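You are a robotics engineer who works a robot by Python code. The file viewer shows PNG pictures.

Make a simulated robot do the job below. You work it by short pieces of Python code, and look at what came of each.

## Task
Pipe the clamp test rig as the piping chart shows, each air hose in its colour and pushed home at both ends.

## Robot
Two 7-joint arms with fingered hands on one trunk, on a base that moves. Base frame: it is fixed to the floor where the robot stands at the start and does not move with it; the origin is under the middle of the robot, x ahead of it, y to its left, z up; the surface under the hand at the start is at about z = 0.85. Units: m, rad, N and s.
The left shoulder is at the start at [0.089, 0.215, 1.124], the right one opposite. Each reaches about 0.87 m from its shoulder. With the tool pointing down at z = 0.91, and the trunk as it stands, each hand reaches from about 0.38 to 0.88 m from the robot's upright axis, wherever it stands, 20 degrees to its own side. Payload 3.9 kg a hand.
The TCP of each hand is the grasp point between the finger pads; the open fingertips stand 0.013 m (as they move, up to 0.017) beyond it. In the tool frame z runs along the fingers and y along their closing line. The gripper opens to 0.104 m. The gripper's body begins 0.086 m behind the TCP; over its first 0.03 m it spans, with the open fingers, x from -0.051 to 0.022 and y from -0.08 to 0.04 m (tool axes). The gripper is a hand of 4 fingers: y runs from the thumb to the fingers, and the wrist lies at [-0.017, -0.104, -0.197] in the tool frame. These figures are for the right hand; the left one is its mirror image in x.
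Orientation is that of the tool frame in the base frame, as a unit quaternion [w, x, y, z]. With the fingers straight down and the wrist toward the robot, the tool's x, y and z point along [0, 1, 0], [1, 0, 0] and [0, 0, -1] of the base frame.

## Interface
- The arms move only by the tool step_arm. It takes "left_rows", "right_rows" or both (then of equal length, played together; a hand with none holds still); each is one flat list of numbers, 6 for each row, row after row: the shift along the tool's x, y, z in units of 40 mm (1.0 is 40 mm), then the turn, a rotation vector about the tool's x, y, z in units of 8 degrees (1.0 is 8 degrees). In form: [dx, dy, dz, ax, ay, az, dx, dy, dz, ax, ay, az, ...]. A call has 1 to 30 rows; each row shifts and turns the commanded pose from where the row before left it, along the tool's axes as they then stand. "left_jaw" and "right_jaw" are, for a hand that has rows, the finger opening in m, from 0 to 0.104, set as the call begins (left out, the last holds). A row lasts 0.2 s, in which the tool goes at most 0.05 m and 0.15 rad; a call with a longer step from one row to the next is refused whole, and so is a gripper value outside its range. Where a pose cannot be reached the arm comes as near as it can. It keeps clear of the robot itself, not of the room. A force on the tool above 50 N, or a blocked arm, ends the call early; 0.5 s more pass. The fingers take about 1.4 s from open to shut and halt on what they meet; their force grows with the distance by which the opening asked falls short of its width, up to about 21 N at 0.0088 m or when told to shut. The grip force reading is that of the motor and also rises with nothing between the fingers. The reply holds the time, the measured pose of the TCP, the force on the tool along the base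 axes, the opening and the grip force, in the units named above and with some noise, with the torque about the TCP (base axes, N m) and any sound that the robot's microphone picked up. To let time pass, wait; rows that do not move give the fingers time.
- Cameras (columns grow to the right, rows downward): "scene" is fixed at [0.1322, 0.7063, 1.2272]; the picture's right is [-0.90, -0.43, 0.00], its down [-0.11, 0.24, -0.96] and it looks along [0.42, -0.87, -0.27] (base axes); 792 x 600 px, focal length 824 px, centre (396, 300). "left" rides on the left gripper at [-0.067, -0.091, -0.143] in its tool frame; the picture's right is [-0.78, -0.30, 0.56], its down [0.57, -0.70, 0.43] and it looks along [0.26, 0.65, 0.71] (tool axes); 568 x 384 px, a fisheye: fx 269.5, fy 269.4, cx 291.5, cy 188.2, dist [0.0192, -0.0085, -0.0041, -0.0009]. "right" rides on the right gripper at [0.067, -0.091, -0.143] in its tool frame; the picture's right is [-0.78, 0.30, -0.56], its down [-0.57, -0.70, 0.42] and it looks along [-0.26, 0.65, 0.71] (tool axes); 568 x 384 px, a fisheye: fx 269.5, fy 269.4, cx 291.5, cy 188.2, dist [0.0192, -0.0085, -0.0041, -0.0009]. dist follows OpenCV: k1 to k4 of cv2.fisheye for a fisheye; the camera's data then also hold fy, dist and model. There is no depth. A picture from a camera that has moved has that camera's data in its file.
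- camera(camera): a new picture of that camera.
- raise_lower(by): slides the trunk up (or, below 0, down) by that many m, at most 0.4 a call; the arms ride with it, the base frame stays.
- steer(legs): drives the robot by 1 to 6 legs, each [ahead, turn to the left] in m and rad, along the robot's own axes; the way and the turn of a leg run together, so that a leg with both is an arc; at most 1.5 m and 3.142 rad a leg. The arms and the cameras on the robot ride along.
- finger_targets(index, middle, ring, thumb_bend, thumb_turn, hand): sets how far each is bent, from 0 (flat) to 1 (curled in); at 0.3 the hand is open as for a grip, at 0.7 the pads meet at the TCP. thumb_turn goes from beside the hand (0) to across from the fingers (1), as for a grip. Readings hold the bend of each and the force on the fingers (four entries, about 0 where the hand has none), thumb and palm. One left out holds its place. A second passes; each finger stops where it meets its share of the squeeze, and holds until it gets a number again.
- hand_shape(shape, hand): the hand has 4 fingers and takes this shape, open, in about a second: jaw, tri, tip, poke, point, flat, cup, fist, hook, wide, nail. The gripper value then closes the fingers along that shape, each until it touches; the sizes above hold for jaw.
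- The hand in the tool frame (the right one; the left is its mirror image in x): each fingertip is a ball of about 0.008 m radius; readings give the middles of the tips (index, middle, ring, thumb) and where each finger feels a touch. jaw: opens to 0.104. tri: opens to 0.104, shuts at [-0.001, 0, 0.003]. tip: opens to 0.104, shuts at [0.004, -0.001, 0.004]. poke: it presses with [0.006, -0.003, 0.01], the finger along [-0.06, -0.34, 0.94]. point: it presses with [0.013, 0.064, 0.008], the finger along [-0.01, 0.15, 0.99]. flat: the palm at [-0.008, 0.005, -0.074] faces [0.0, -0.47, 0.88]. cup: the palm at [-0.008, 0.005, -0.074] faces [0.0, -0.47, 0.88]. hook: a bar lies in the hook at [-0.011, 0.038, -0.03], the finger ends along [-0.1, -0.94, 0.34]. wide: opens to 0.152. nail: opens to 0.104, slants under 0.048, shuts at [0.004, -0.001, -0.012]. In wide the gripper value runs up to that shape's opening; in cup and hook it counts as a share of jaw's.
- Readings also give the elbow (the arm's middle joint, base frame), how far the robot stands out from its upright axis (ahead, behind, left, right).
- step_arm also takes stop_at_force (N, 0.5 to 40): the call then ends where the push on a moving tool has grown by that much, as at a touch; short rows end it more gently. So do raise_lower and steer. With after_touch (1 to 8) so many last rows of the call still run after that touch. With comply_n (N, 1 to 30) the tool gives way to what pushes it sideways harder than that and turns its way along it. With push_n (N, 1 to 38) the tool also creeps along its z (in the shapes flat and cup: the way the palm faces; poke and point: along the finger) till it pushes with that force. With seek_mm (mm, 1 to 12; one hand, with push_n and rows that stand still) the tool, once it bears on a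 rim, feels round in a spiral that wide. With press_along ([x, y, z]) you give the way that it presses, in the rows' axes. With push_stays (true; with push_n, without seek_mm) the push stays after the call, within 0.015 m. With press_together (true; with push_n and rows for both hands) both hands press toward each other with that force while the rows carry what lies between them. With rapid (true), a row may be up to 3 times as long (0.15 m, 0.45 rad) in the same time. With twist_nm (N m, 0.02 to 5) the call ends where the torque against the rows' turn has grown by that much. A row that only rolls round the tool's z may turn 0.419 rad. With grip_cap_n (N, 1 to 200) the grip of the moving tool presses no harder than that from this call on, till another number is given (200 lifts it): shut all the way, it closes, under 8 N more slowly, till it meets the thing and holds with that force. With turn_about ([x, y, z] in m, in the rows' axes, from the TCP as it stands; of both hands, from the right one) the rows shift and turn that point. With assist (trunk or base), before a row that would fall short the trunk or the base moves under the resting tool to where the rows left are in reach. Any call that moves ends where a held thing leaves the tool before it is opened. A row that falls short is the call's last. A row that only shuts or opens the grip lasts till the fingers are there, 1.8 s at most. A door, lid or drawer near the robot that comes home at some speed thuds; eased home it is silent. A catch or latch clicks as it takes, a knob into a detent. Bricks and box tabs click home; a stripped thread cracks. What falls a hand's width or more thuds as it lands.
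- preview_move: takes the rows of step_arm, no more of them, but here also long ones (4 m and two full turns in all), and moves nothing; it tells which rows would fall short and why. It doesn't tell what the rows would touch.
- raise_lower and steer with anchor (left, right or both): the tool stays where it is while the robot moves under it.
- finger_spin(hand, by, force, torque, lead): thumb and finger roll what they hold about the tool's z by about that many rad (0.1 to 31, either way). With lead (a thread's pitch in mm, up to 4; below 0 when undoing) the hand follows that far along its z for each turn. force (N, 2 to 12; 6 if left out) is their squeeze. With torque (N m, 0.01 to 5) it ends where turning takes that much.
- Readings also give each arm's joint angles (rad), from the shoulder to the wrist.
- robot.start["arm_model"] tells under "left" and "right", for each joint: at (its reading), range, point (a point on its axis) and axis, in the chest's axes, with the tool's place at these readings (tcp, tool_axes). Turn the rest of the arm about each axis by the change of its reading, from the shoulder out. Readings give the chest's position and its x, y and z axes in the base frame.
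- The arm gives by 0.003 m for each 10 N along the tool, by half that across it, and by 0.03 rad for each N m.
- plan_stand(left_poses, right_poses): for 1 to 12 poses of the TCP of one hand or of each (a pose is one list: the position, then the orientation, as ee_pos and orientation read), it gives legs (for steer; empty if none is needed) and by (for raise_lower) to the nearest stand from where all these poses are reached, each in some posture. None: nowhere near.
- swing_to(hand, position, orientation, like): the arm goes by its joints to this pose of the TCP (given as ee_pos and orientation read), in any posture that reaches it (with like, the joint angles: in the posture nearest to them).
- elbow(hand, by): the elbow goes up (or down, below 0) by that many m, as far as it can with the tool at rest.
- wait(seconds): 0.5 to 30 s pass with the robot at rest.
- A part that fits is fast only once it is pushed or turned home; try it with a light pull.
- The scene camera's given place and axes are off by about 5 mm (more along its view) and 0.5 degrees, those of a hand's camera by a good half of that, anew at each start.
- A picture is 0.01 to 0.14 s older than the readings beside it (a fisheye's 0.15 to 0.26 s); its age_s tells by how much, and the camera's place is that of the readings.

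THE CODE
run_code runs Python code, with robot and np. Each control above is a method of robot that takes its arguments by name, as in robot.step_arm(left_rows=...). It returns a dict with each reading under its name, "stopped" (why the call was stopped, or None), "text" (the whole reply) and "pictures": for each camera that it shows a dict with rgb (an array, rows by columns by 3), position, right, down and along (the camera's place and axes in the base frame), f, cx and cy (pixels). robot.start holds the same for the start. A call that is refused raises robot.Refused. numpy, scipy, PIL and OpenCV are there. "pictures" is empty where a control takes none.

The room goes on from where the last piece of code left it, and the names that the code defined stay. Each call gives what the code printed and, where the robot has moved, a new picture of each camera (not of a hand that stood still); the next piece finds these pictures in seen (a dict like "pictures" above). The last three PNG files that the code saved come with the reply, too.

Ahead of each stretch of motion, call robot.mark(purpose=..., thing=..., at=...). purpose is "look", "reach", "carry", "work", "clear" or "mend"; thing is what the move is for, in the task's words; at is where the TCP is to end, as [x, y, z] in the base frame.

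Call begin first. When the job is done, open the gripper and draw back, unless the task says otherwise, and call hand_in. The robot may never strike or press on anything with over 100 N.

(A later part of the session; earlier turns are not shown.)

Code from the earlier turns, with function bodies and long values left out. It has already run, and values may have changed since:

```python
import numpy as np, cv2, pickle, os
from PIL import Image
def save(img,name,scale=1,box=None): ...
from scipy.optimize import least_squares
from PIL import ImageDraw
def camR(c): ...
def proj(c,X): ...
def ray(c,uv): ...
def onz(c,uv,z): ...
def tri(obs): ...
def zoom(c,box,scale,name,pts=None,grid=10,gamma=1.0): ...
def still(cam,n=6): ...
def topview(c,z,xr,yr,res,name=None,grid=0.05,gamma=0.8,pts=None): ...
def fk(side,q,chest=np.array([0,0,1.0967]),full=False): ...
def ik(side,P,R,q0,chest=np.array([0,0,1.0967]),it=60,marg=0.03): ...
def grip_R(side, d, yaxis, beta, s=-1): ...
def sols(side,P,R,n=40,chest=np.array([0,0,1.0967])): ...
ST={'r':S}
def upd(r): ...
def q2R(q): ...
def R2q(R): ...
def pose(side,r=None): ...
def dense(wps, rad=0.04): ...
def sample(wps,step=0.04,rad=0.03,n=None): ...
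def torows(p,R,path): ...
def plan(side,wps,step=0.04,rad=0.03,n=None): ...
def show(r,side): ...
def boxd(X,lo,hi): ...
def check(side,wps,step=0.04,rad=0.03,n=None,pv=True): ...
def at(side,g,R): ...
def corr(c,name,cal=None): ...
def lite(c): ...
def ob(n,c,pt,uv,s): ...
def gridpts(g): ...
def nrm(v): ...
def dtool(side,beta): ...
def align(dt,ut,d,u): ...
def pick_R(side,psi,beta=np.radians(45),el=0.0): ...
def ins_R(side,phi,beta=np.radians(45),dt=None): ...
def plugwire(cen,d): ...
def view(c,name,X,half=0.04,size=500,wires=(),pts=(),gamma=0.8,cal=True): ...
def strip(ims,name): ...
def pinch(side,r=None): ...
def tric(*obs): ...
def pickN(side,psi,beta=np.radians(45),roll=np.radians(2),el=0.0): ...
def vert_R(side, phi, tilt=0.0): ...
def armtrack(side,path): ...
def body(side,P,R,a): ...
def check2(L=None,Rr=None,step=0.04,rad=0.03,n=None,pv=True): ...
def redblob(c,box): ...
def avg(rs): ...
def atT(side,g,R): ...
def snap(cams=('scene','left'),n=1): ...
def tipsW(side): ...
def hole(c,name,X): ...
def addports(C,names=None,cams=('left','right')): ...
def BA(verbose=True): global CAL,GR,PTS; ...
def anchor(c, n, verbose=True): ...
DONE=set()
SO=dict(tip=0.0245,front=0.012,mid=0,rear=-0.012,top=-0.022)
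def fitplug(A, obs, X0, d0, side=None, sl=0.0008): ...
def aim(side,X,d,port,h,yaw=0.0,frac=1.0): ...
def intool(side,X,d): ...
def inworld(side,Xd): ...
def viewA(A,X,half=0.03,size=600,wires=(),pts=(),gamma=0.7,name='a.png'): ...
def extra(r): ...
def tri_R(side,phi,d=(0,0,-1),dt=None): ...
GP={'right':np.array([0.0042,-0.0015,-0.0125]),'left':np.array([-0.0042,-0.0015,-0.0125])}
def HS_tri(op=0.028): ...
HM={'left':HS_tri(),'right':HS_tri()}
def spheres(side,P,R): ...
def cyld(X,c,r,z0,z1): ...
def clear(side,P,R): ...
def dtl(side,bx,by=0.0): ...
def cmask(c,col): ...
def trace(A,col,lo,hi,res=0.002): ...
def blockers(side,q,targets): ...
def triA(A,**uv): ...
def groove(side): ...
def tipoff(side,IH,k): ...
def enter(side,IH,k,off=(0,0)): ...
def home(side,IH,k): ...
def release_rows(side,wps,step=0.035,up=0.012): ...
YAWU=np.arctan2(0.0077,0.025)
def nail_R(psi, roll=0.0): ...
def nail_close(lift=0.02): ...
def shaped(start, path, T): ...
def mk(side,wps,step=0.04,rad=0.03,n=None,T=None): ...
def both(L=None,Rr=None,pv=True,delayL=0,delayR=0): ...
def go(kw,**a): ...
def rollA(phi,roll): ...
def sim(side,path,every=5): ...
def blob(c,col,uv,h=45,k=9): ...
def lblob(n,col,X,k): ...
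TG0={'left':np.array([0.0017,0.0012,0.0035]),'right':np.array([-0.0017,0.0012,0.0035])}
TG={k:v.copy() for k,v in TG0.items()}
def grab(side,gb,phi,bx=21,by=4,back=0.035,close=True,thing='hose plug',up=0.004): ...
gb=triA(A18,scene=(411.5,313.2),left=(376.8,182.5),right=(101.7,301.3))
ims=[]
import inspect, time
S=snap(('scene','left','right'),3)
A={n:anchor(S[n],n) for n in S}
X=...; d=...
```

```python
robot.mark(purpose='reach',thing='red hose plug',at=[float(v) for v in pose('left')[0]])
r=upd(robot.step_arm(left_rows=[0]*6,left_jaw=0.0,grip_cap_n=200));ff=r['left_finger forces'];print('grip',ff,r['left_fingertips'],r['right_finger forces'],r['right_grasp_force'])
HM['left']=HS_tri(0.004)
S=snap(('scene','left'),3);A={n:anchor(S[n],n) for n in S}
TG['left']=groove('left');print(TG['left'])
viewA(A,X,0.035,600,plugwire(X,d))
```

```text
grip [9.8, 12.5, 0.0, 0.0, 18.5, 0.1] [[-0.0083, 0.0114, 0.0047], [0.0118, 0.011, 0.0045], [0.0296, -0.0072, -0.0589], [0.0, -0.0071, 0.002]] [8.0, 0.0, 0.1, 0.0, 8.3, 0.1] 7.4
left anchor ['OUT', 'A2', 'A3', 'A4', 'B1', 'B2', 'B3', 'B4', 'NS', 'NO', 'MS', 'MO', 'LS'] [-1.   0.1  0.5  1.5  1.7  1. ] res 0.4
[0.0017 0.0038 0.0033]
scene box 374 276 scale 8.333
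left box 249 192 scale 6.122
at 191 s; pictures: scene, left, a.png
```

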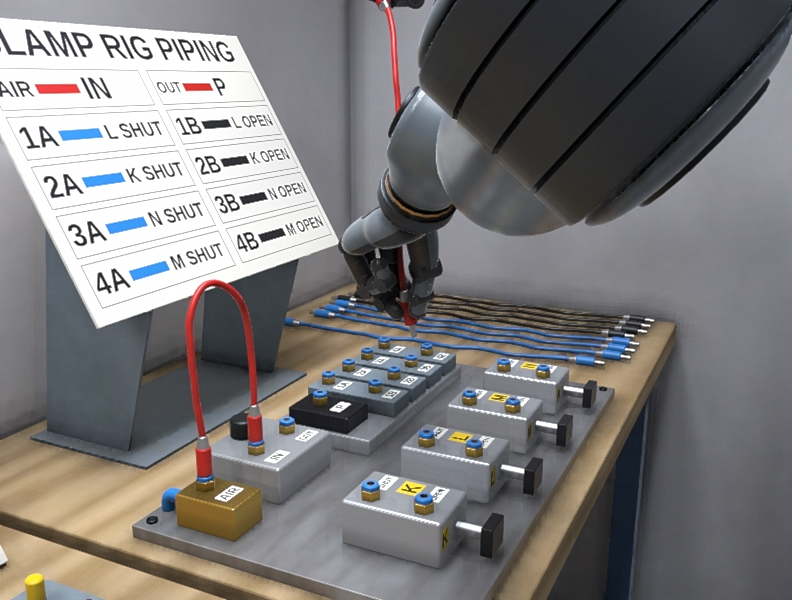

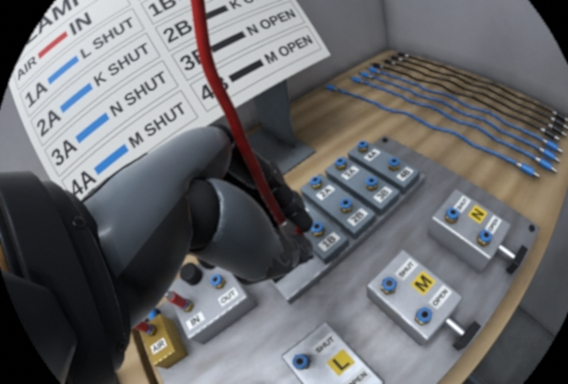

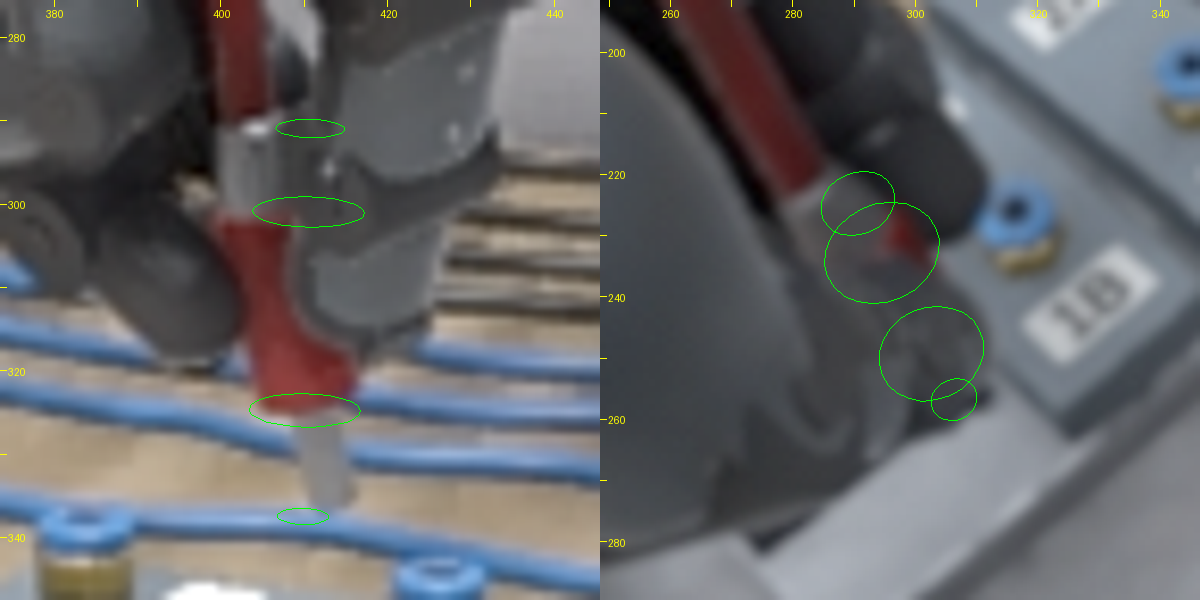

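```python
S=snap(('scene','left','right'),4);A={n:anchor(S[n],n) for n in S}
X,d=fitplug(A,[('scene','tip',(413.4,336.0),.5),('scene','front',(410.8,324.0),.5),('scene','rear',(405.3,301.0),.7),('scene','top',(403.2,291),.7),('left','top',(283.0,223.0),1.0)],X,[0,0,-1],side='left',sl=0.0007)
viewA(A,X,0.03,500,plugwire(X,d))
```

```text
left anchor ['OUT', 'A2', 'A3', 'A4', 'B1', 'B2', 'B3', 'B4', 'NS', 'NO', 'MS', 'MO', 'LS'] [-1.1  0.2  0.5  1.5  1.7  1.1] res 0.3
res [ 0.1  0.6 -0.  -0.1  0.8 -0.2  0.8  0.2 -1.4 -0.3 -0.7  0.4  0.1 -0.3  0.3]
in tool: centre [2.6 3.4 7.9] dir [ 0.188 -0.192  0.963]
centre [0.4496 0.01   1.005 ] dir [-0.173 -0.122 -0.977] tip [0.4453 0.007  0.9805]
scene box 377 281 scale 8.065
left box 254 198 scale 5.952
right box 85 282 scale 13.158
at 194 s; pictures: a.png
```

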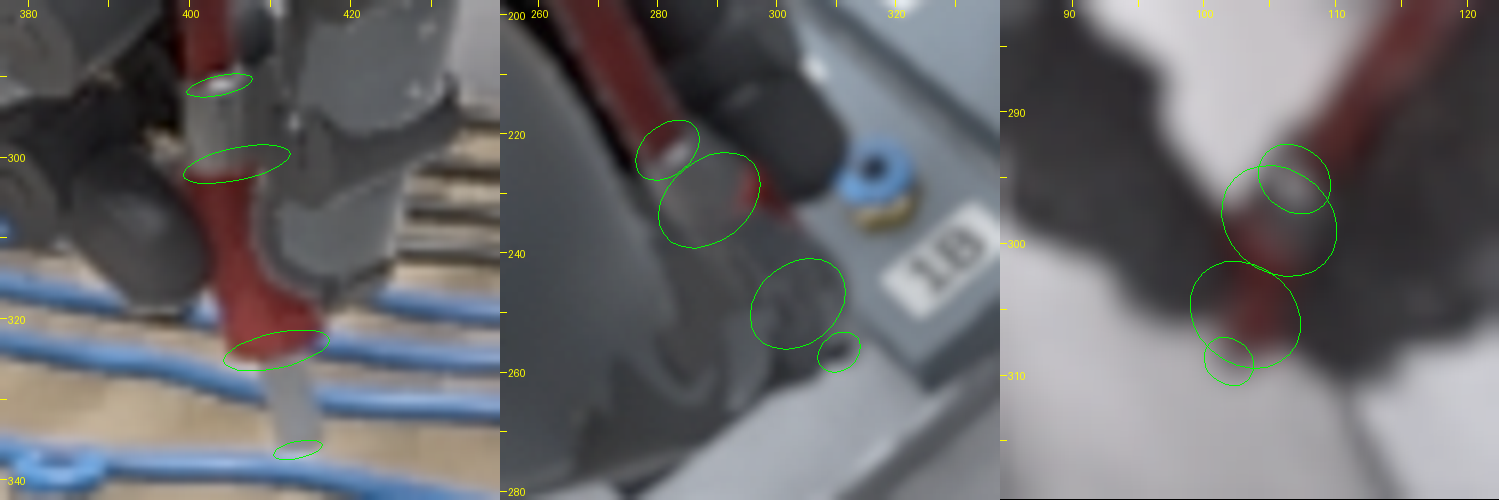

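```python
IHL=intool('left',X,d)
import linecache
ks=[k for k in linecache.cache if 'cradle' in ''.join(linecache.cache[k][2]).lower() or 'robot.mark' in ''.join(linecache.cache[k][2])]
print(len(ks),ks[:80])
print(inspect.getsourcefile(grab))
```

```text
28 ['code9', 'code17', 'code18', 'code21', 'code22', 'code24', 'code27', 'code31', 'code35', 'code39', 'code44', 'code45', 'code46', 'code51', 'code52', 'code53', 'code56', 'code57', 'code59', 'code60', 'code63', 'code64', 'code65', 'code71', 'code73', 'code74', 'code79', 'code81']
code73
at 194 s; pictures: none, as the robot has not moved
```

```python
S=robot.start
SKIP={'OUT'}
def azim(R): return np.degrees(np.arctan2(R[1,1],R[0,1]))
def aimphi(side,IH,port,h,phi):
    # pose with the plug upright over the port and the closing line at azimuth phi
    R=tri_R(side,np.radians(phi),dt=IH[1]);tip=IH[0]+IH[1]*SO['tip']
    return (np.array(port)+[0,0,h]-R@tip,R)
for phi in (-45,-35,-25,-15):
    print(phi,clear('left',*aimphi('left',IHL,PTS['OUT'],-0.014,phi)))
L_=mk('left',[aimphi('left',IHL,PTS['OUT']+[-0.01,-0.012,0],0.04,-35),aimphi('left',IHL,PTS['OUT'],0.004,-35)],step=0.025,rad=0.02,n=12)
R_=mk('right',[at('right',(0.50,-0.075,1.17),rollA(15,5)),at('right',(0.475,-0.08,1.085),rollA(0,0))],step=0.03,n=12)
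kw=both(L_,R_);sim('right',R_);sim('left',L_)
print([round(float(np.linalg.norm(a[0]-b[0])),3) for a,b in zip(L_,R_)])
```

```text
-45 {'wall': (0.686, 2), 'back': (0.266, 8), 'table': (0.064, 12), 'chart': (0.069, 11), 'stand': (0.094, 8), 'plate': (0.052, 12), 'nb': (0.13, 19), 'blocks': (0.016, 4), 'ports': (0.015, 13)}
-35 {'wall': (0.689, 2), 'back': (0.269, 8), 'table': (0.064, 12), 'chart': (0.076, 11), 'stand': (0.097, 8), 'plate': (0.052, 12), 'nb': (0.136, 19), 'blocks': (0.016, 4), 'ports': (0.013, 9)}
-25 {'wall': (0.692, 2), 'back': (0.274, 6), 'table': (0.064, 12), 'chart': (0.085, 11), 'stand': (0.102, 6), 'plate': (0.052, 12), 'nb': (0.144, 19), 'blocks': (0.016, 4), 'ports': (0.011, 9)}
-15 {'wall': (0.695, 1), 'back': (0.275, 6), 'table': (0.064, 12), 'chart': (0.087, 6), 'stand': (0.103, 6), 'plate': (0.052, 12), 'nb': (0.155, 19), 'blocks': (0.015, 5), 'ports': (0.01, 9)}
rows 12 hand-hand (0.147, 6, 3, 1)
  left {} q [ 0.59  0.99 -1.31  1.75  0.35 -0.25  0.94] elbow [0.22 0.44 1.27]
  right {} q [ 0.31  0.67 -0.87  2.22  0.09 -1.53  1.11] elbow [ 0.18 -0.38  1.18]
  n 12 margin 0.13 row 1 joint 4 end q [ 0.31  0.67 -0.87  2.22  0.09 -1.53  1.11] elbow [ 0.18 -0.38  1.18]
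  n 12 margin 0.39 row 0 joint 4 end q [ 0.59  0.99 -1.31  1.75  0.35 -0.25  0.94] elbow [0.22 0.44 1.27]
[0.29, 0.278, 0.264, 0.251, 0.24, 0.232, 0.225, 0.222, 0.223, 0.226, 0.227, 0.228]
at 194 s; pictures: scene
```

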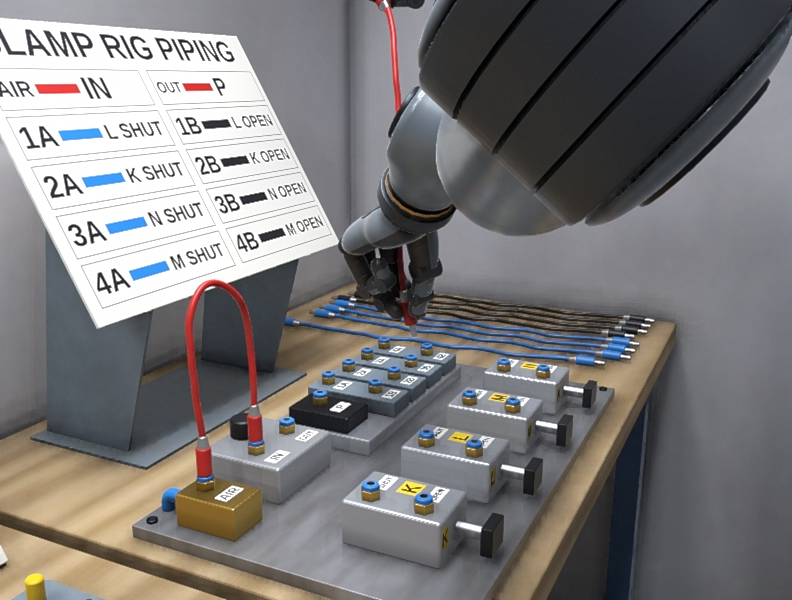

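```python
Pg=aimphi('left',IHL,PTS['OUT'],0.004,-27)
L_=mk('left',[aimphi('left',IHL,PTS['OUT']+[-0.012,-0.012,0],0.04,-27),Pg],step=0.025,rad=0.02,n=12)
R_=mk('right',[at('right',(0.505,-0.075,1.17),rollA(15,5)),at('right',(0.48,-0.085,1.085),rollA(0,0))],step=0.03,n=12)
kw=both(L_,R_)
robot.mark(purpose='carry',thing='second red hose to OUT',at=[float(v) for v in Pg[0]])
r=go(kw)
def look(side,IH,cams=('scene','left','right'),n=3,half=0.03,size=500,port=None):
    global A
    C=snap(cams,n);A={k:anchor(C[k],k,False) for k in C};X,d=inworld(side,IH)
    for k in A: print(k,{f:tuple(np.round(proj(A[k],X+d*SO[f])[0],1)) for f in ('tip','front','rear','top')})
    viewA(A,X+d*0.005,half,size,plugwire(X,d),[PTS[port]] if port else ());return X,d
X,d=look('left',IHL,port='OUT');print(tipoff('left',IHL,'OUT'),groove('left'))
```

```text
rows 12 hand-hand (0.148, 6, 3, 1)
  left {} q [ 0.47  0.94 -1.19  1.76  0.17 -0.37  1.1 ] elbow [0.2  0.43 1.24]
  right {} q [ 0.31  0.67 -0.86  2.21  0.1  -1.52  1.1 ] elbow [ 0.18 -0.38  1.18]
left t 197.2  [0.5311 0.0975 0.946 ] F [-0.7, -0.4, -0.5] ff [11.5, 15.2, 0.0, 0.0, 19.2] 
right t 197.2  [ 0.4805 -0.0878  1.0731] F [0.3, 0.5, 1.5] ff [8.0, 0.0, 0.1, 0.1, 7.9] 
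scene {'tip': (np.float64(286.8), np.float64(416.3)), 'front': (np.float64(286.3), np.float64(403.5)), 'rear': (np.float64(285.5), np.float64(379.5)), 'top': (np.float64(285.2), np.float64(369.4))}
left {'tip': (np.float64(312.5), np.float64(258.4)), 'front': (np.float64(305.5), np.float64(250.2)), 'rear': (np.float64(290.7), np.float64(232.7)), 'top': (np.float64(283.8), np.float64(224.4))}
right {'tip': (np.float64(111.8), np.float64(153.9)), 'front': (np.float64(112.2), np.float64(148.1)), 'rear': (np.float64(113.2), np.float64(136.4)), 'top': (np.float64(113.7), np.float64(131.2))}
scene box 255 365 scale 8.065
left box 260 204 scale 6.098
right box 89 121 scale 10.87
[-0.0014  0.0012  0.0034] [0.0017 0.0045 0.0032]
at 197 s; pictures: scene, right, left, a.png
```

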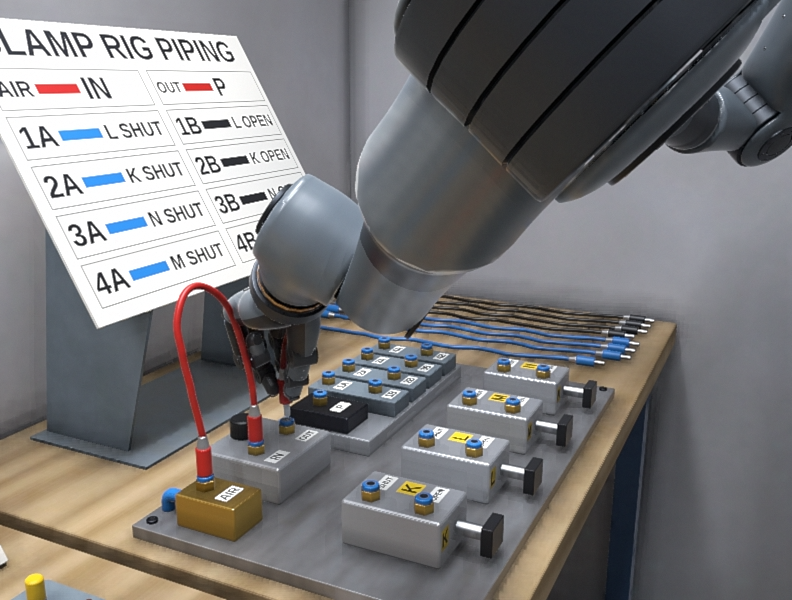

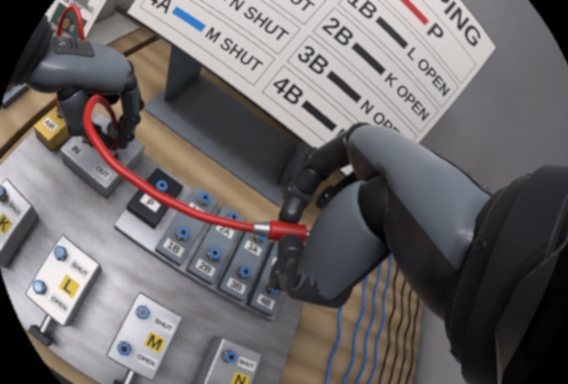

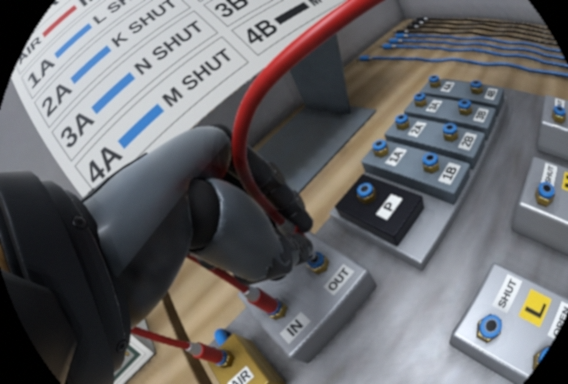

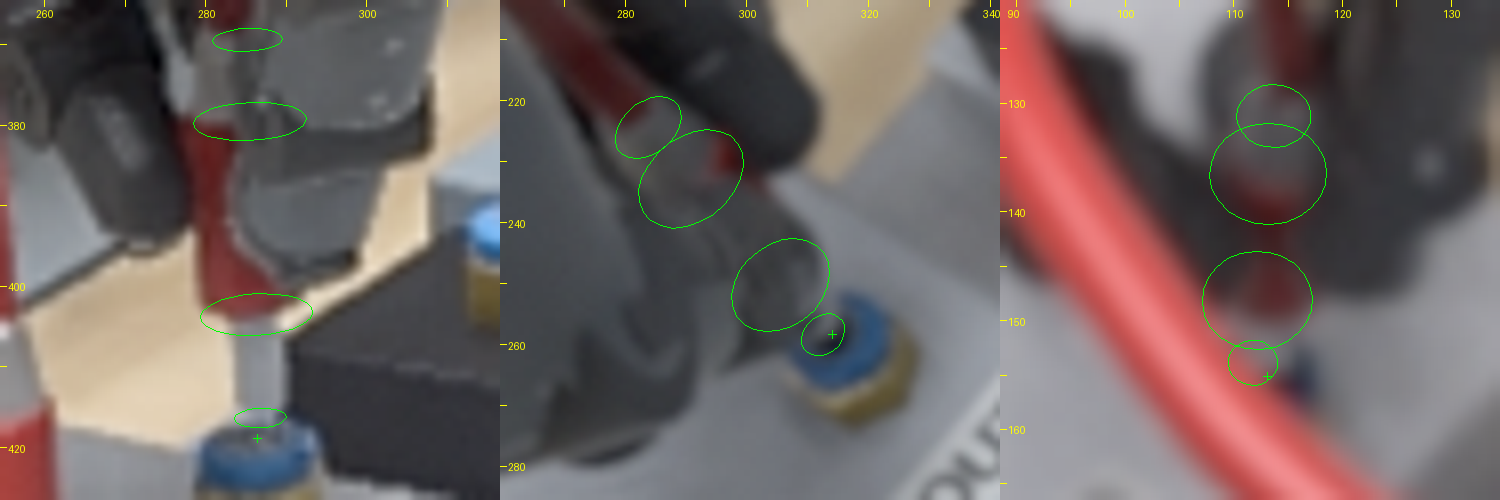

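```python
TG['left']=groove('left')
X,d=fitplug(A,[('scene','tip',(286.9,416.0),.4),('scene','front',(286.0,403.3),.5),('scene','rear',(284.0,379.3),.8),('left','top',(282.0,222.6),1.0),('right','top',(114.2,130.8),.7),('right','front',(112.8,147.8),.8)],X,d,side='left',sl=0.0007)
IHL=intool('left',X,d);print(np.round(tipoff('left',IHL,'OUT')*1000,1))
robot.mark(purpose='work',thing='second red hose into OUT',at=[float(v) for v in pose('left')[0]-[0,0,0.017]])
e=enter('left',IHL,'OUT')
if e[2]<-0.004: h=home('left',IHL,'OUT')
X,d=look('left',IHL,cams=('scene',),port='OUT')
```

```text
res [-0.1  0.1  0.2 -0.3  0.8 -0.2  0.4  0.8  0.4 -0.7 -0.5  0.  -0.9  0.   0.  -0.1  0. ]
in tool: centre [2.8 4.1 7.7] dir [ 0.172 -0.216  0.961]
centre [0.5366 0.0962 0.9388] dir [-0.036  0.005 -0.999] tip [0.5357 0.0963 0.9138]
[-1.4  1.2  3.7]
enter stopped in row 4 (le [ 1.  -0.7 -0. ] [-0.6, -0.1, 1.4]
scene {'tip': (np.float64(286.0), np.float64(418.5)), 'front': (np.float64(285.2), np.float64(405.7)), 'rear': (np.float64(283.7), np.float64(381.8)), 'top': (np.float64(283.1), np.float64(371.7))}
scene box 253 367 scale 8.065
at 199 s; pictures: scene, left, a.png
```

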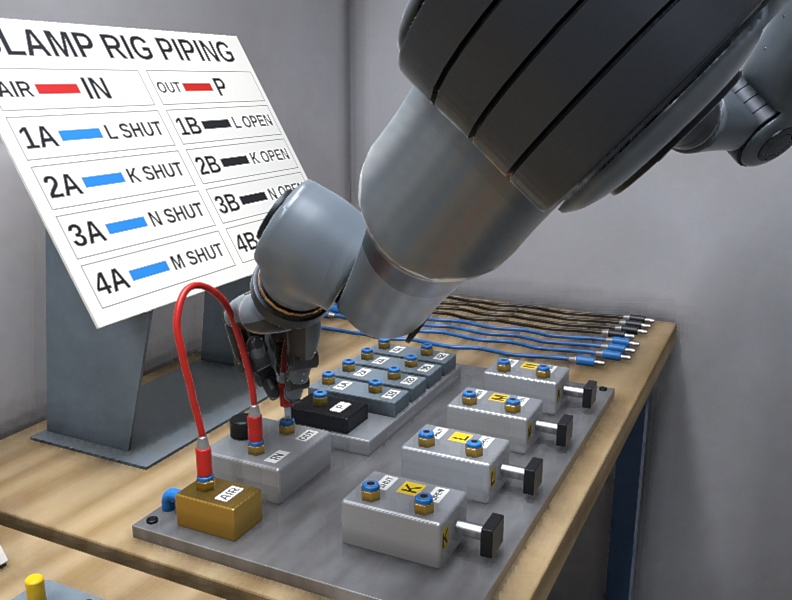

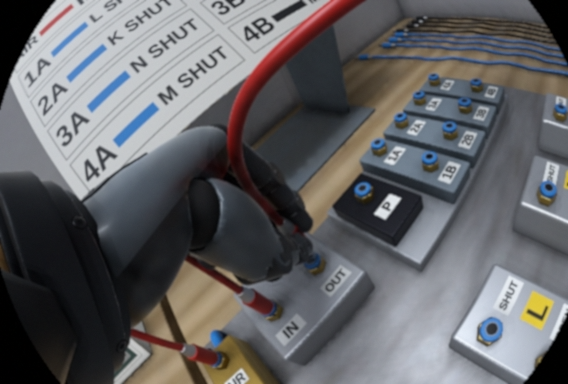

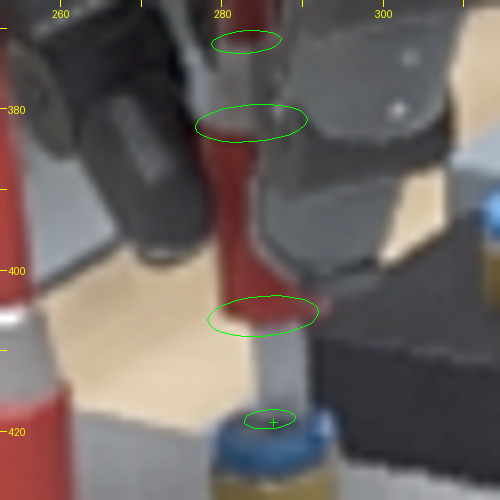

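```python
C=snap(('scene','left','right'),6);A={k:anchor(C[k],k,True) for k in C}
X,d=inworld('left',IHL)
viewA(A,PTS['OUT']+[0,0,0.008],0.02,600,(),[PTS['OUT']],gamma=0.55)
print(ST['r']['left_fingertips'],ST['r']['left_finger forces'])
```

```text
left anchor ['P', 'A1', 'A2', 'A3', 'B1', 'B2', 'B3', 'MS', 'LS'] [-0.9 -0.1  0.1  0.5 -0.2  2.7] res 0.4
right anchor ['P', 'A1', 'B1', 'B2', 'B3', 'NS', 'MS', 'MO', 'LS', 'LO'] [-0.2 -0.2  0.2 -1.1  1.   0.5] res 0.3
scene box 266 391 scale 15.0
left box 280 228 scale 11.538
right box 98 136 scale 20.0
[[-0.0083, 0.0114, 0.0047], [0.0107, 0.0122, 0.0037], [0.0298, -0.0049, -0.0638], [0.0007, -0.0055, 0.0018]] [12.2, 15.5, 0.0, 0.1, 19.8, 0.0]
at 199 s; pictures: a.png
```

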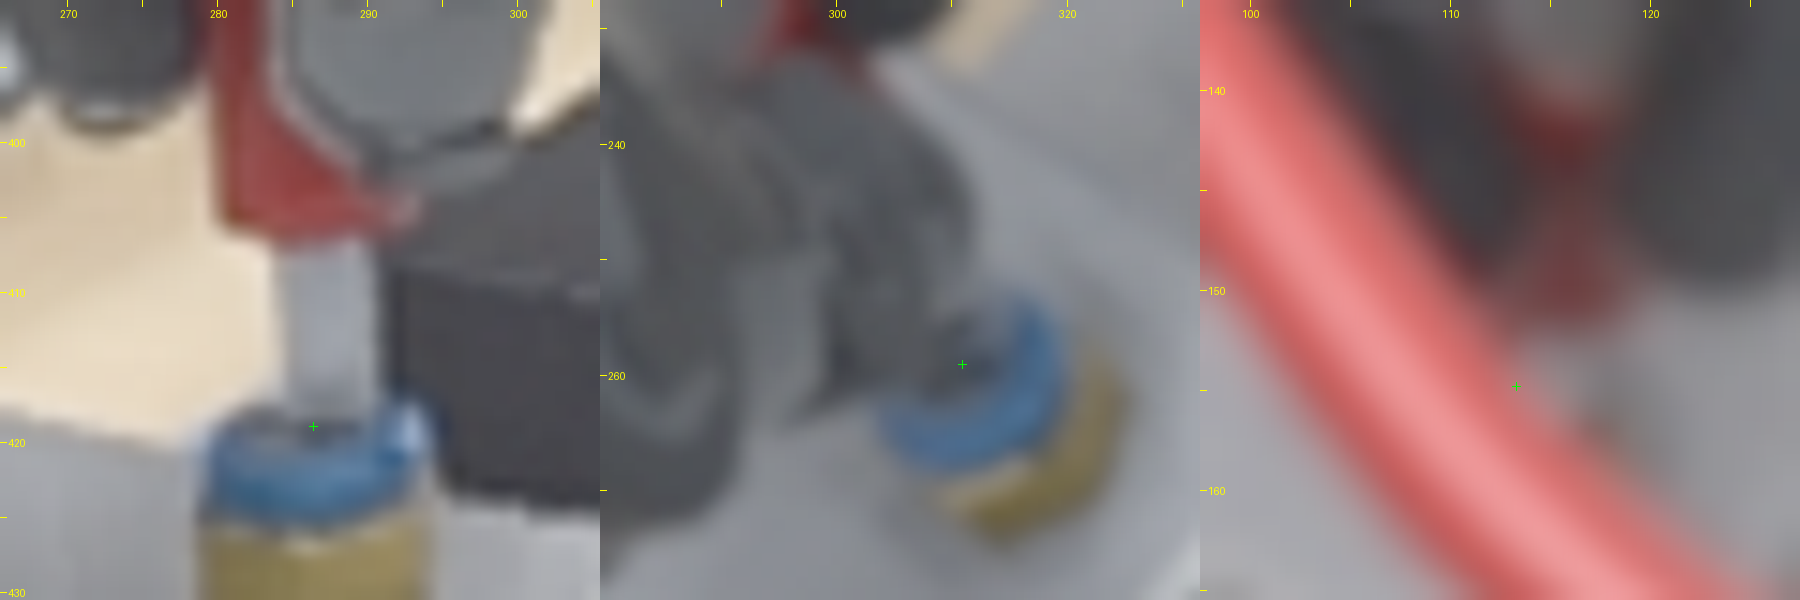

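```python
z0=PTS['OUT'][2]
so=least_squares(lambda x:np.r_[(proj(A['scene'],np.r_[x,z0])[0]-[287.4,417.8])/[.3,.8],(proj(A['left'],np.r_[x,z0])[0]-[312,256.3])/1.0],PTS['OUT'][:2],x_scale=1e-3)
off=so.x-PTS['OUT'][:2];print(off*1000,so.fun)
p,R=pose('left');c=np.r_[-off,0]
path=[(p+[0,0,0.001]+c*0.6,R),(p+[0,0,0.001]+c,R),(p+c-[0,0,0.002],R),(p+c-[0,0,0.005],R),(p+c-[0,0,0.007],R)]
r=upd(robot.step_arm(left_rows=torows(p,R,path),stop_at_force=5))
e=tipoff('left',IHL,'OUT');print(r['stopped'],np.round(e*1000,1),r['left_force'],pose('left')[0]-p)
if e[2]<-0.004: h=home('left',IHL,'OUT')
X,d=look('left',IHL,cams=('scene',),port='OUT')
```

```text
[ 0.5126 -2.4473] [-0.207   0.1298  0.6356  0.0906]
None [ 1.6  1.9 -5.4] [-0.3, 0.8, 4.7] [ 0.0004  0.0026 -0.0054]
push None [  1.1   0.6 -12.9] [-2.8, 2.7, 14.9] [13.4, 16.8, 0.0, 0.0, 24.6, 0.0] snap
scene {'tip': (np.float64(285.5), np.float64(431.5)), 'front': (np.float64(284.8), np.float64(418.9)), 'rear': (np.float64(283.5), np.float64(395.3)), 'top': (np.float64(283.0), np.float64(385.3))}
scene box 253 381 scale 8.065
at 202 s; pictures: scene, left, a.png
```

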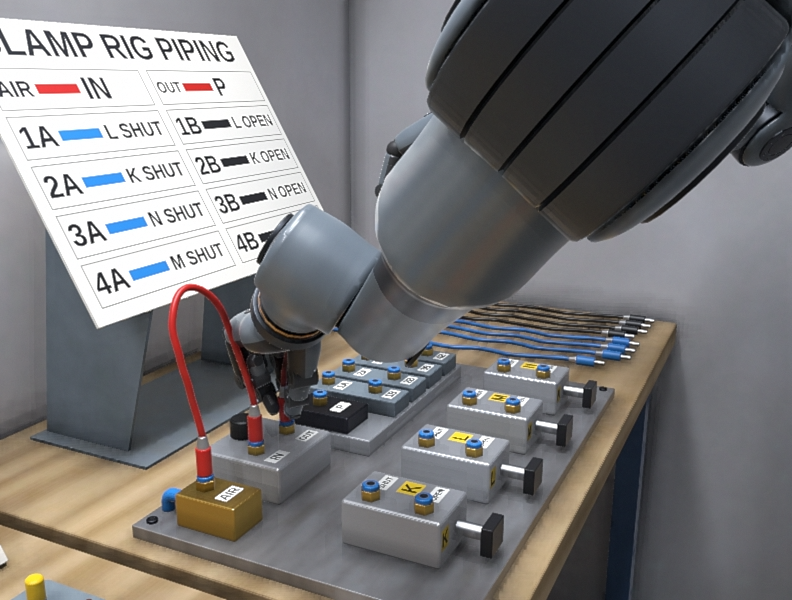

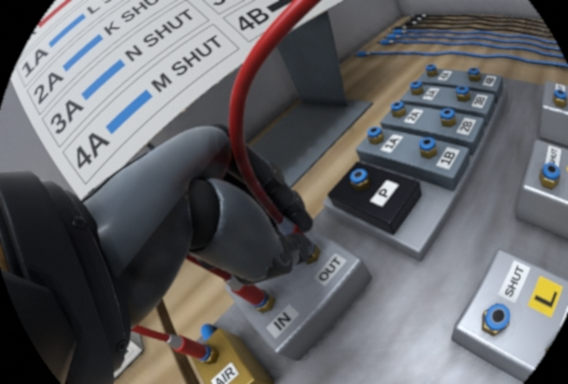

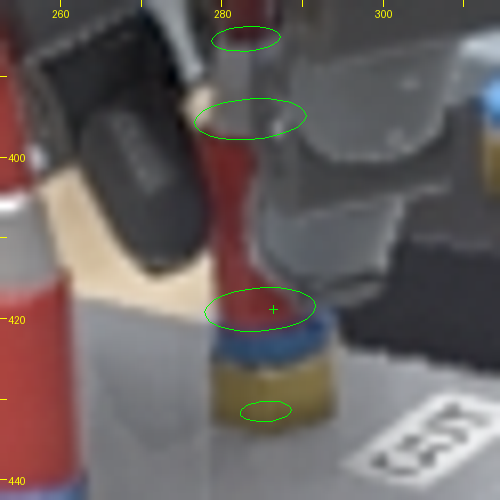

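```python
DONE.add('OUT')
from scipy.optimize import minimize
def rod(p0,t0,L,p1=None,t1=None,N=24,Lg=0.2,Lp=0.11,init=None,via=None):
    # elastica with weight; Lg^3=EI/w, Lp^2=EI/plug weight (free end); via=(s,point) rests there
    p0=np.array(p0,float);t0=nrm(t0);h=L/N
    if init is None:
        if p1 is not None:
            s=np.linspace(0,1,N+1)[:,None];a=p0+np.array(t0)*L*0.4;b_=np.array(p1)-(nrm(t1) if t1 is not None else np.zeros(3))*L*0.4
            B=(1-s)**3*p0+3*(1-s)**2*s*a+3*(1-s)*s*s*b_+s**3*np.array(p1);T=np.diff(B,axis=0)
        else: T=np.tile(t0+[0,-0.3,0],(N,1))
    else: T=np.diff(init,axis=0)
    T=T/np.linalg.norm(T,axis=1)[:,None]
    def res(x):
        T=x.reshape(N,3);n=np.linalg.norm(T,axis=1);U=T/n[:,None];P=p0+h*np.cumsum(U,0)
        o=[(np.diff(U,axis=0)/np.sqrt(h)).ravel(),(U[0]-t0)/np.sqrt(h/2),(n-1)]
        if t1 is not None: o.append((U[-1]-nrm(t1))/np.sqrt(h/2))
        if p1 is not None: o.append((P[-1]-p1)*3000)
        if via is not None: o.append((P[int(round(via[0]/h))-1]-via[1])*1000)
        E=h*(P[:,2]-0.3).sum()/Lg**3+((P[-1,2]-0.3)/Lp**2 if p1 is None else 0)
        return np.concatenate(o),E
    f=lambda x:(lambda r:0.5*r[0]@r[0]+r[1])(res(x))
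    g=lambda x:(lambda r:np.r_[r[0],np.sqrt(2*r[1]+2000)])(res(x))
    so=least_squares(g,T.ravel(),xtol=1e-12,ftol=1e-14,max_nfev=150)
    U=so.x.reshape(N,3);U=U/np.linalg.norm(U,axis=1)[:,None]
    return np.vstack([p0,p0+h*np.cumsum(U,0)])
def over(A,curves,name='o.png',pts=()):
    ims=[]
    for n,c in A.items():
        im=Image.fromarray(c['rgb']);sc=1.0 if n=='scene' else 1.5;im=im.resize((int(im.width*sc),int(im.height*sc)));dr=ImageDraw.Draw(im)
        for cv in curves:
            for q in (proj(c,cv)+.5)*sc: dr.ellipse([q[0]-1.5,q[1]-1.5,q[0]+1.5,q[1]+1.5],fill=(0,255,0))
        for X in pts:
            q=(proj(c,X)[0]+.5)*sc;dr.ellipse([q[0]-2.5,q[1]-2.5,q[0]+2.5,q[1]+2.5],fill=(255,255,0))
        ims.append(im)
    strip(ims,name)
C=snap(('left','right'),2);A={k:anchor(C[k],k,False) for k in C}
pR,RR=pose('right')
X=pR+RR@GP['right'];print(GP['right'],X,SO)
hx=RR@nrm([np.cos(YAWU),-np.sin(YAWU),0]);print(hx)
top=PTS['OUT']+[0,0,0.033]
t=time.time();cv=[rod(top,[0,0,1],L,X+hx*0.026,-hx) for L in (0.27,0.285)];print(time.time()-t)
over(A,cv);print(np.round(cv[0][::3],3))
```

```text
[ 0.0046 -0.0005 -0.0125] [ 0.4789 -0.0838  1.0855] {'tip': 0.025, 'front': 0.012, 'mid': 0, 'rear': -0.012, 'top': -0.022}
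[-0.2943  0.9557 -0.0044]
0.3019087314605713
[[ 0.537  0.095  0.943]
 [ 0.533  0.095  0.977]
 [ 0.523  0.092  1.008]
 [ 0.508  0.083  1.037]
 [ 0.49   0.065  1.059]
 [ 0.475  0.039  1.075]
 [ 0.466  0.008  1.083]
 [ 0.465 -0.026  1.085]
 [ 0.471 -0.059  1.085]]
at 202 s; pictures: o.png
```

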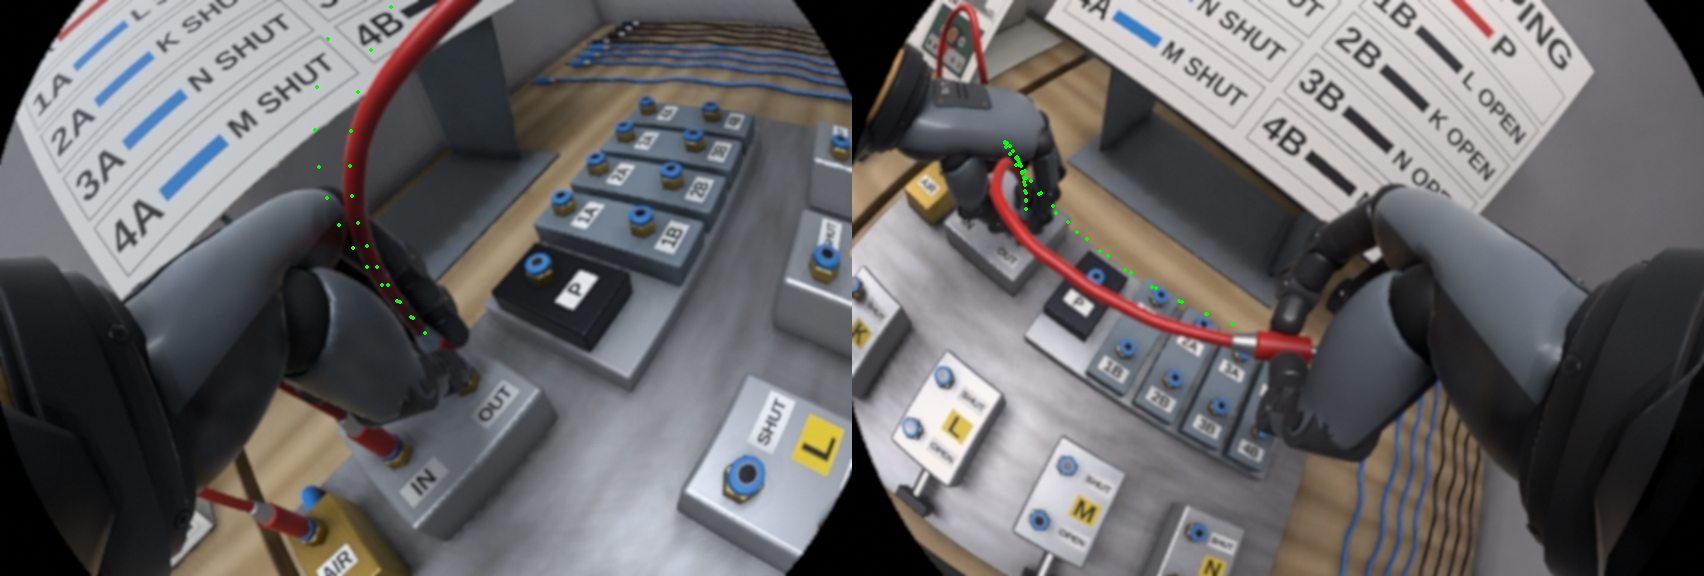

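```python
from scipy.ndimage import distance_transform_edt, map_coordinates
from scipy.interpolate import CubicSpline
def resamp(P,n):
    s=np.r_[0,np.cumsum(np.linalg.norm(np.diff(P,axis=0),axis=1))];t=np.linspace(0,s[-1],n);return CubicSpline(s,P)(t),s[-1]
def fitcurve(A,P0,marks,K=8,w=0.02,fix=(True,False)):
    # marks: {cam:[uv,...]} hand-picked pixels on the hose; the curve has to pass through them
    Q,L=resamp(P0,K);u=np.linspace(0,1,K);uu=np.linspace(0,1,200)
    def f(x):
        q=Q+x.reshape(K,3);P=CubicSpline(u,q)(uu);o=[]
        for n,m in marks.items():
            U=proj(A[n],P)
            for a in m:
                D=np.linalg.norm(U-a,axis=1);j=min(max(D.argmin(),1),198);t=nrm(U[j+1]-U[j-1]);e=U[j]-a;o.append([(e[0]*t[1]-e[1]*t[0])/1.5])
        x3=x.reshape(K,3);o+=[x/w,np.diff(x3,2,axis=0).ravel()/0.006]
        if fix[0]: o.append(x3[0]/0.001)
        if fix[1]: o.append(x3[-1]/0.003)
        return np.concatenate(o)
    so=least_squares(f,np.zeros(K*3),x_scale=0.01);P=CubicSpline(u,Q+so.x.reshape(K,3))(uu)
    return resamp(P,25)
cvr,L=fitcurve(A,cv[0],{'left':[(272,215),(252,190),(238,150),(236,115),(246,72),(275,30),(305,2)],'right':[(103,108),(98,125),(108,152),(130,175),(170,200),(210,217),(250,227)]},fix=(True,True))
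print(L);print(np.round(cvr[::3],3));over(A,[cvr])
```

```text
0.27704311915468005
[[ 0.537  0.095  0.943]
 [ 0.532  0.099  0.977]
 [ 0.518  0.095  1.008]
 [ 0.5    0.085  1.036]
 [ 0.477  0.066  1.052]
 [ 0.46   0.038  1.063]
 [ 0.453  0.005  1.072]
 [ 0.456 -0.029  1.078]
 [ 0.466 -0.061  1.083]]
at 202 s; pictures: o.png
```

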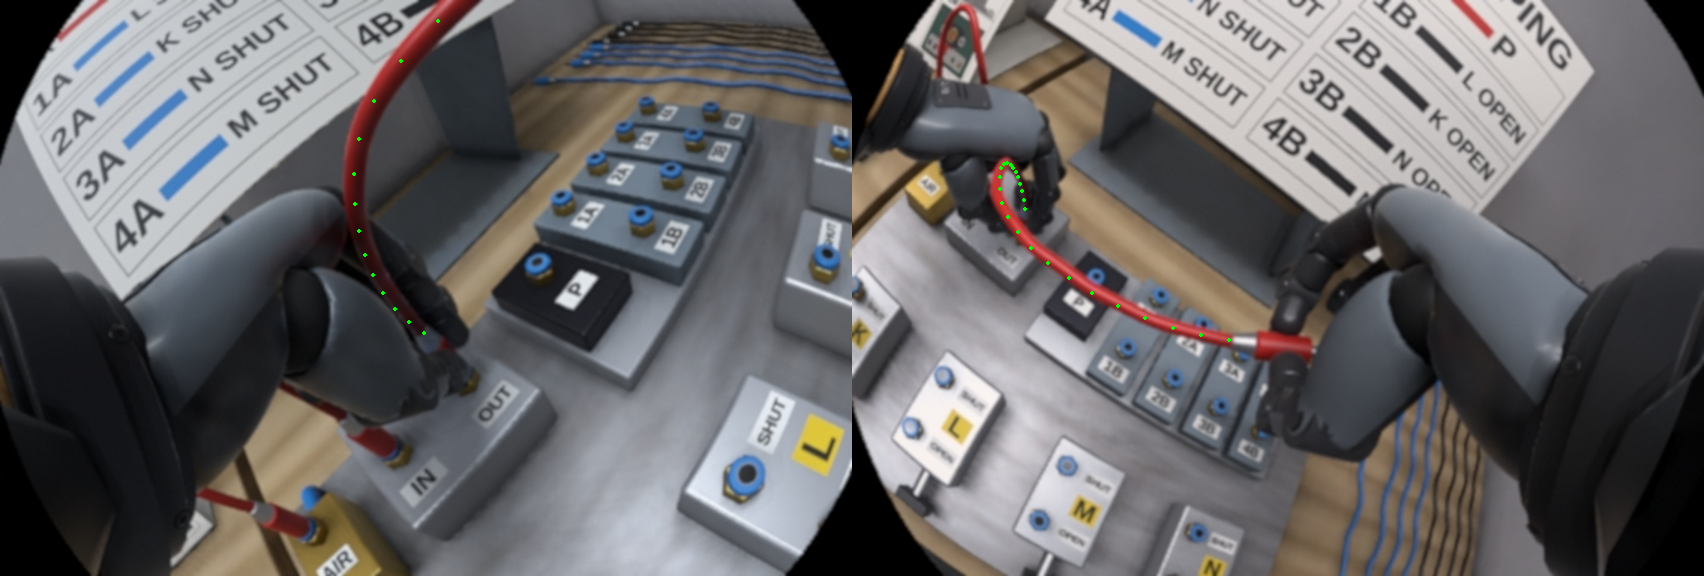

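```python
def rend(P,R,yaw=0.42):
    X=P+R@GP['right'];hx=R@np.array([np.cos(yaw),-np.sin(yaw),0]);return X+hx*0.026,-hx
Rr=rollA(-15,0);PR=at('right',(0.515,-0.105,1.06),Rr)
cv=rod(top,[0,0,1],0.275,*rend(*PR));print(np.round(cv[::2],3))
over(A,[cv])
RLc=vert_R('left',np.radians(-20),np.radians(25))
PLc=cv[13]+RLc@[0,0,0.022];print(PLc)
HM['left']=HS_tri(0.04)
p,R=pose('left')
L_=mk('left',[(p+[0,0.002,0.03],R),(cv[9]+[0,0.004,-0.012],vert_R('left',np.radians(-22),np.radians(20))),(PLc,RLc)],step=0.022,rad=0.02)
R_=mk('right',[PR],n=len(L_))
kw=both(L_,R_)
# later regrasp
Rg=tri_R('right',np.radians(10),dt=dtl('right',np.radians(10),np.radians(10)));Pg=atT('right',(0.515,-0.06,1.02),Rg)
def hh(Lp,Rp):
    tl=armtrack('left',[Lp]*3)[-1];tr=armtrack('right',[Rp]*3)[-1]
    Xl,rl=body('left',*Lp,tl);Xr,rr=body('right',*Rp,tr);D=np.linalg.norm(Xl[:,None]-Xr[None],axis=2)-rl[:,None]-rr[None];j=np.unravel_index(D.argmin(),D.shape);return round(float(D.min()),3),j
print(hh((PLc,RLc),Pg));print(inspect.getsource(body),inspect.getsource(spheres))
```

```text
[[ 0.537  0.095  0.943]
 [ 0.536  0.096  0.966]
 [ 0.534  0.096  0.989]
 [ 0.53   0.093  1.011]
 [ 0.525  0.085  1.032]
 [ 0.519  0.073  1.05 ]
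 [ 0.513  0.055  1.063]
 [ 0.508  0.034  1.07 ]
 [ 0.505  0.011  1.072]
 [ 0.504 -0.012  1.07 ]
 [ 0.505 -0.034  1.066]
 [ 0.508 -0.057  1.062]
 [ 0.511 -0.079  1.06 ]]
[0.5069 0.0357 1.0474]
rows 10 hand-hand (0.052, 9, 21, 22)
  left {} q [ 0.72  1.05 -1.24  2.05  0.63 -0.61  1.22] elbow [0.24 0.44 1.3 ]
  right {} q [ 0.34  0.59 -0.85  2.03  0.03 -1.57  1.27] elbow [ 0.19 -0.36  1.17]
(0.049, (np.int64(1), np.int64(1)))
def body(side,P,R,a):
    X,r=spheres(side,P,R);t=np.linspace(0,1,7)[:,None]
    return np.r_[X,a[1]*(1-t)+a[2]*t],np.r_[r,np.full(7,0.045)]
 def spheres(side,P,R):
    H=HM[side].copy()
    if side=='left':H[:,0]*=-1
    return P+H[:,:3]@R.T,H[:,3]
at 202 s; pictures: scene, o.png
```

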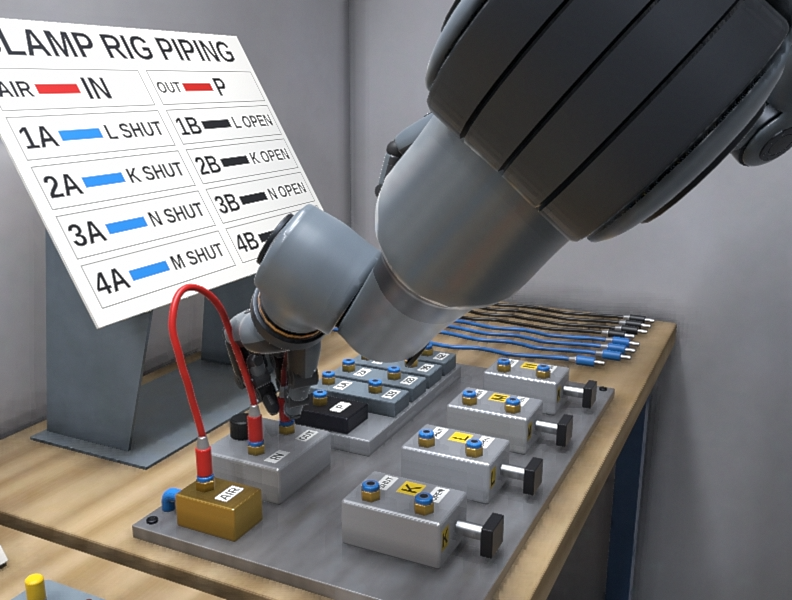

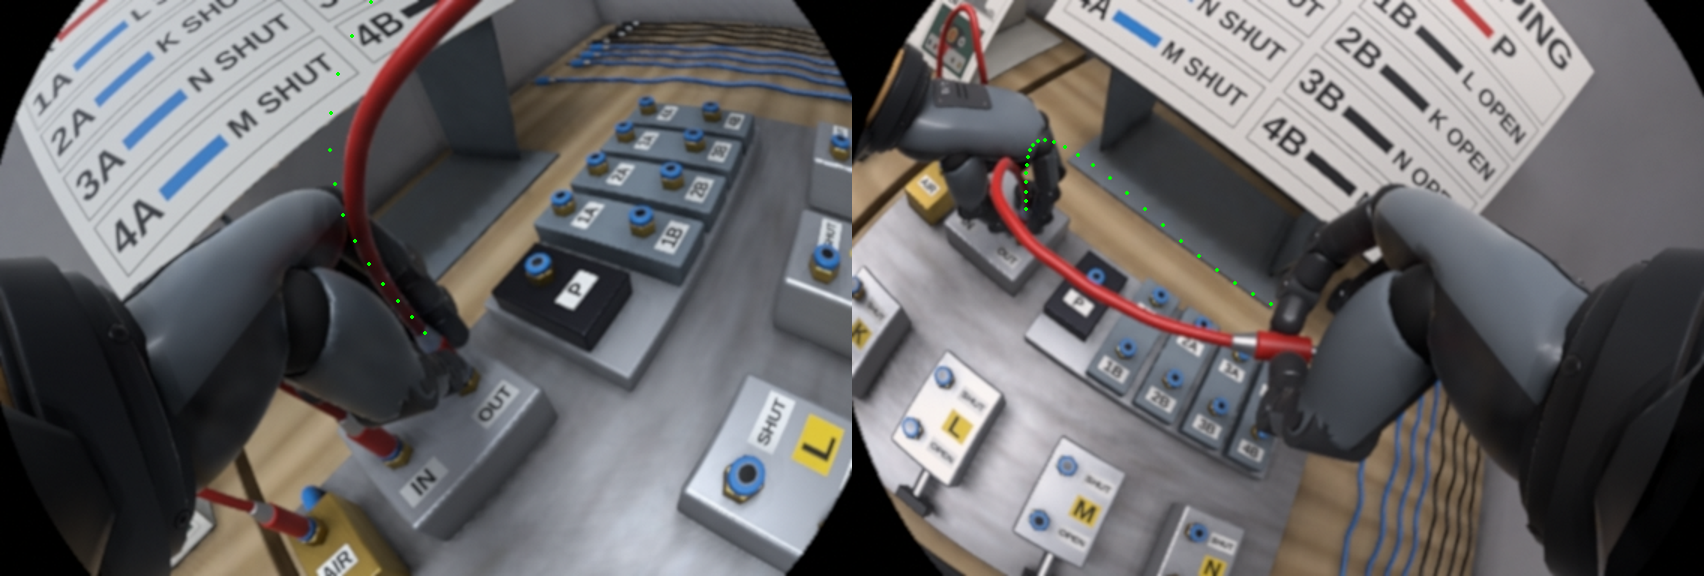

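```python
p,R=pose('left')
L_=mk('left',[(p+[0,0.002,0.03],R),(cv[9]+[-0.003,0.004,-0.012],vert_R('left',np.radians(-22),np.radians(20))),(PLc+[-0.004,0,0],RLc)],step=0.022,rad=0.02)
R_=mk('right',[PR],n=len(L_))
kw=both(L_,R_,delayL=2,delayR=2)
up=R.T@[0,0,0.0097]/0.04
kw['left_rows'][0:3]=[float(v) for v in up*0.7];kw['left_rows'][6:9]=[float(v) for v in up*0.3]
robot.mark(purpose='reach',thing='second red hose, middle',at=[float(v) for v in PLc])
r=go(kw,left_jaw=0.04);print(pose('left')[0]-L_[-1][0])
C=snap(('scene','left','right'),2);A={k:anchor(C[k],k,False) for k in C}
over(A,[cv],pts=tipsW('left'))
```

```text
rows 12 hand-hand (0.053, 11, 21, 22)
  left {} q [ 0.71  1.05 -1.24  2.07  0.62 -0.62  1.23] elbow [0.24 0.44 1.3 ]
  right {} q [ 0.34  0.59 -0.85  2.03  0.03 -1.57  1.27] elbow [ 0.19 -0.36  1.17]
left t 204.7  [0.5043 0.0341 1.0468] F [-0.1, -0.1, 0.4] ff [0.0, 0.0, 0.1, 0.1, 0.0] 
right t 204.7  [ 0.5156 -0.11    1.048 ] F [-0.3, 0.8, 0.9] ff [8.1, 0.1, 0.0, 0.0, 7.6] 
[ 0.0014 -0.0016 -0.0006]
at 205 s; pictures: scene, right, left
```

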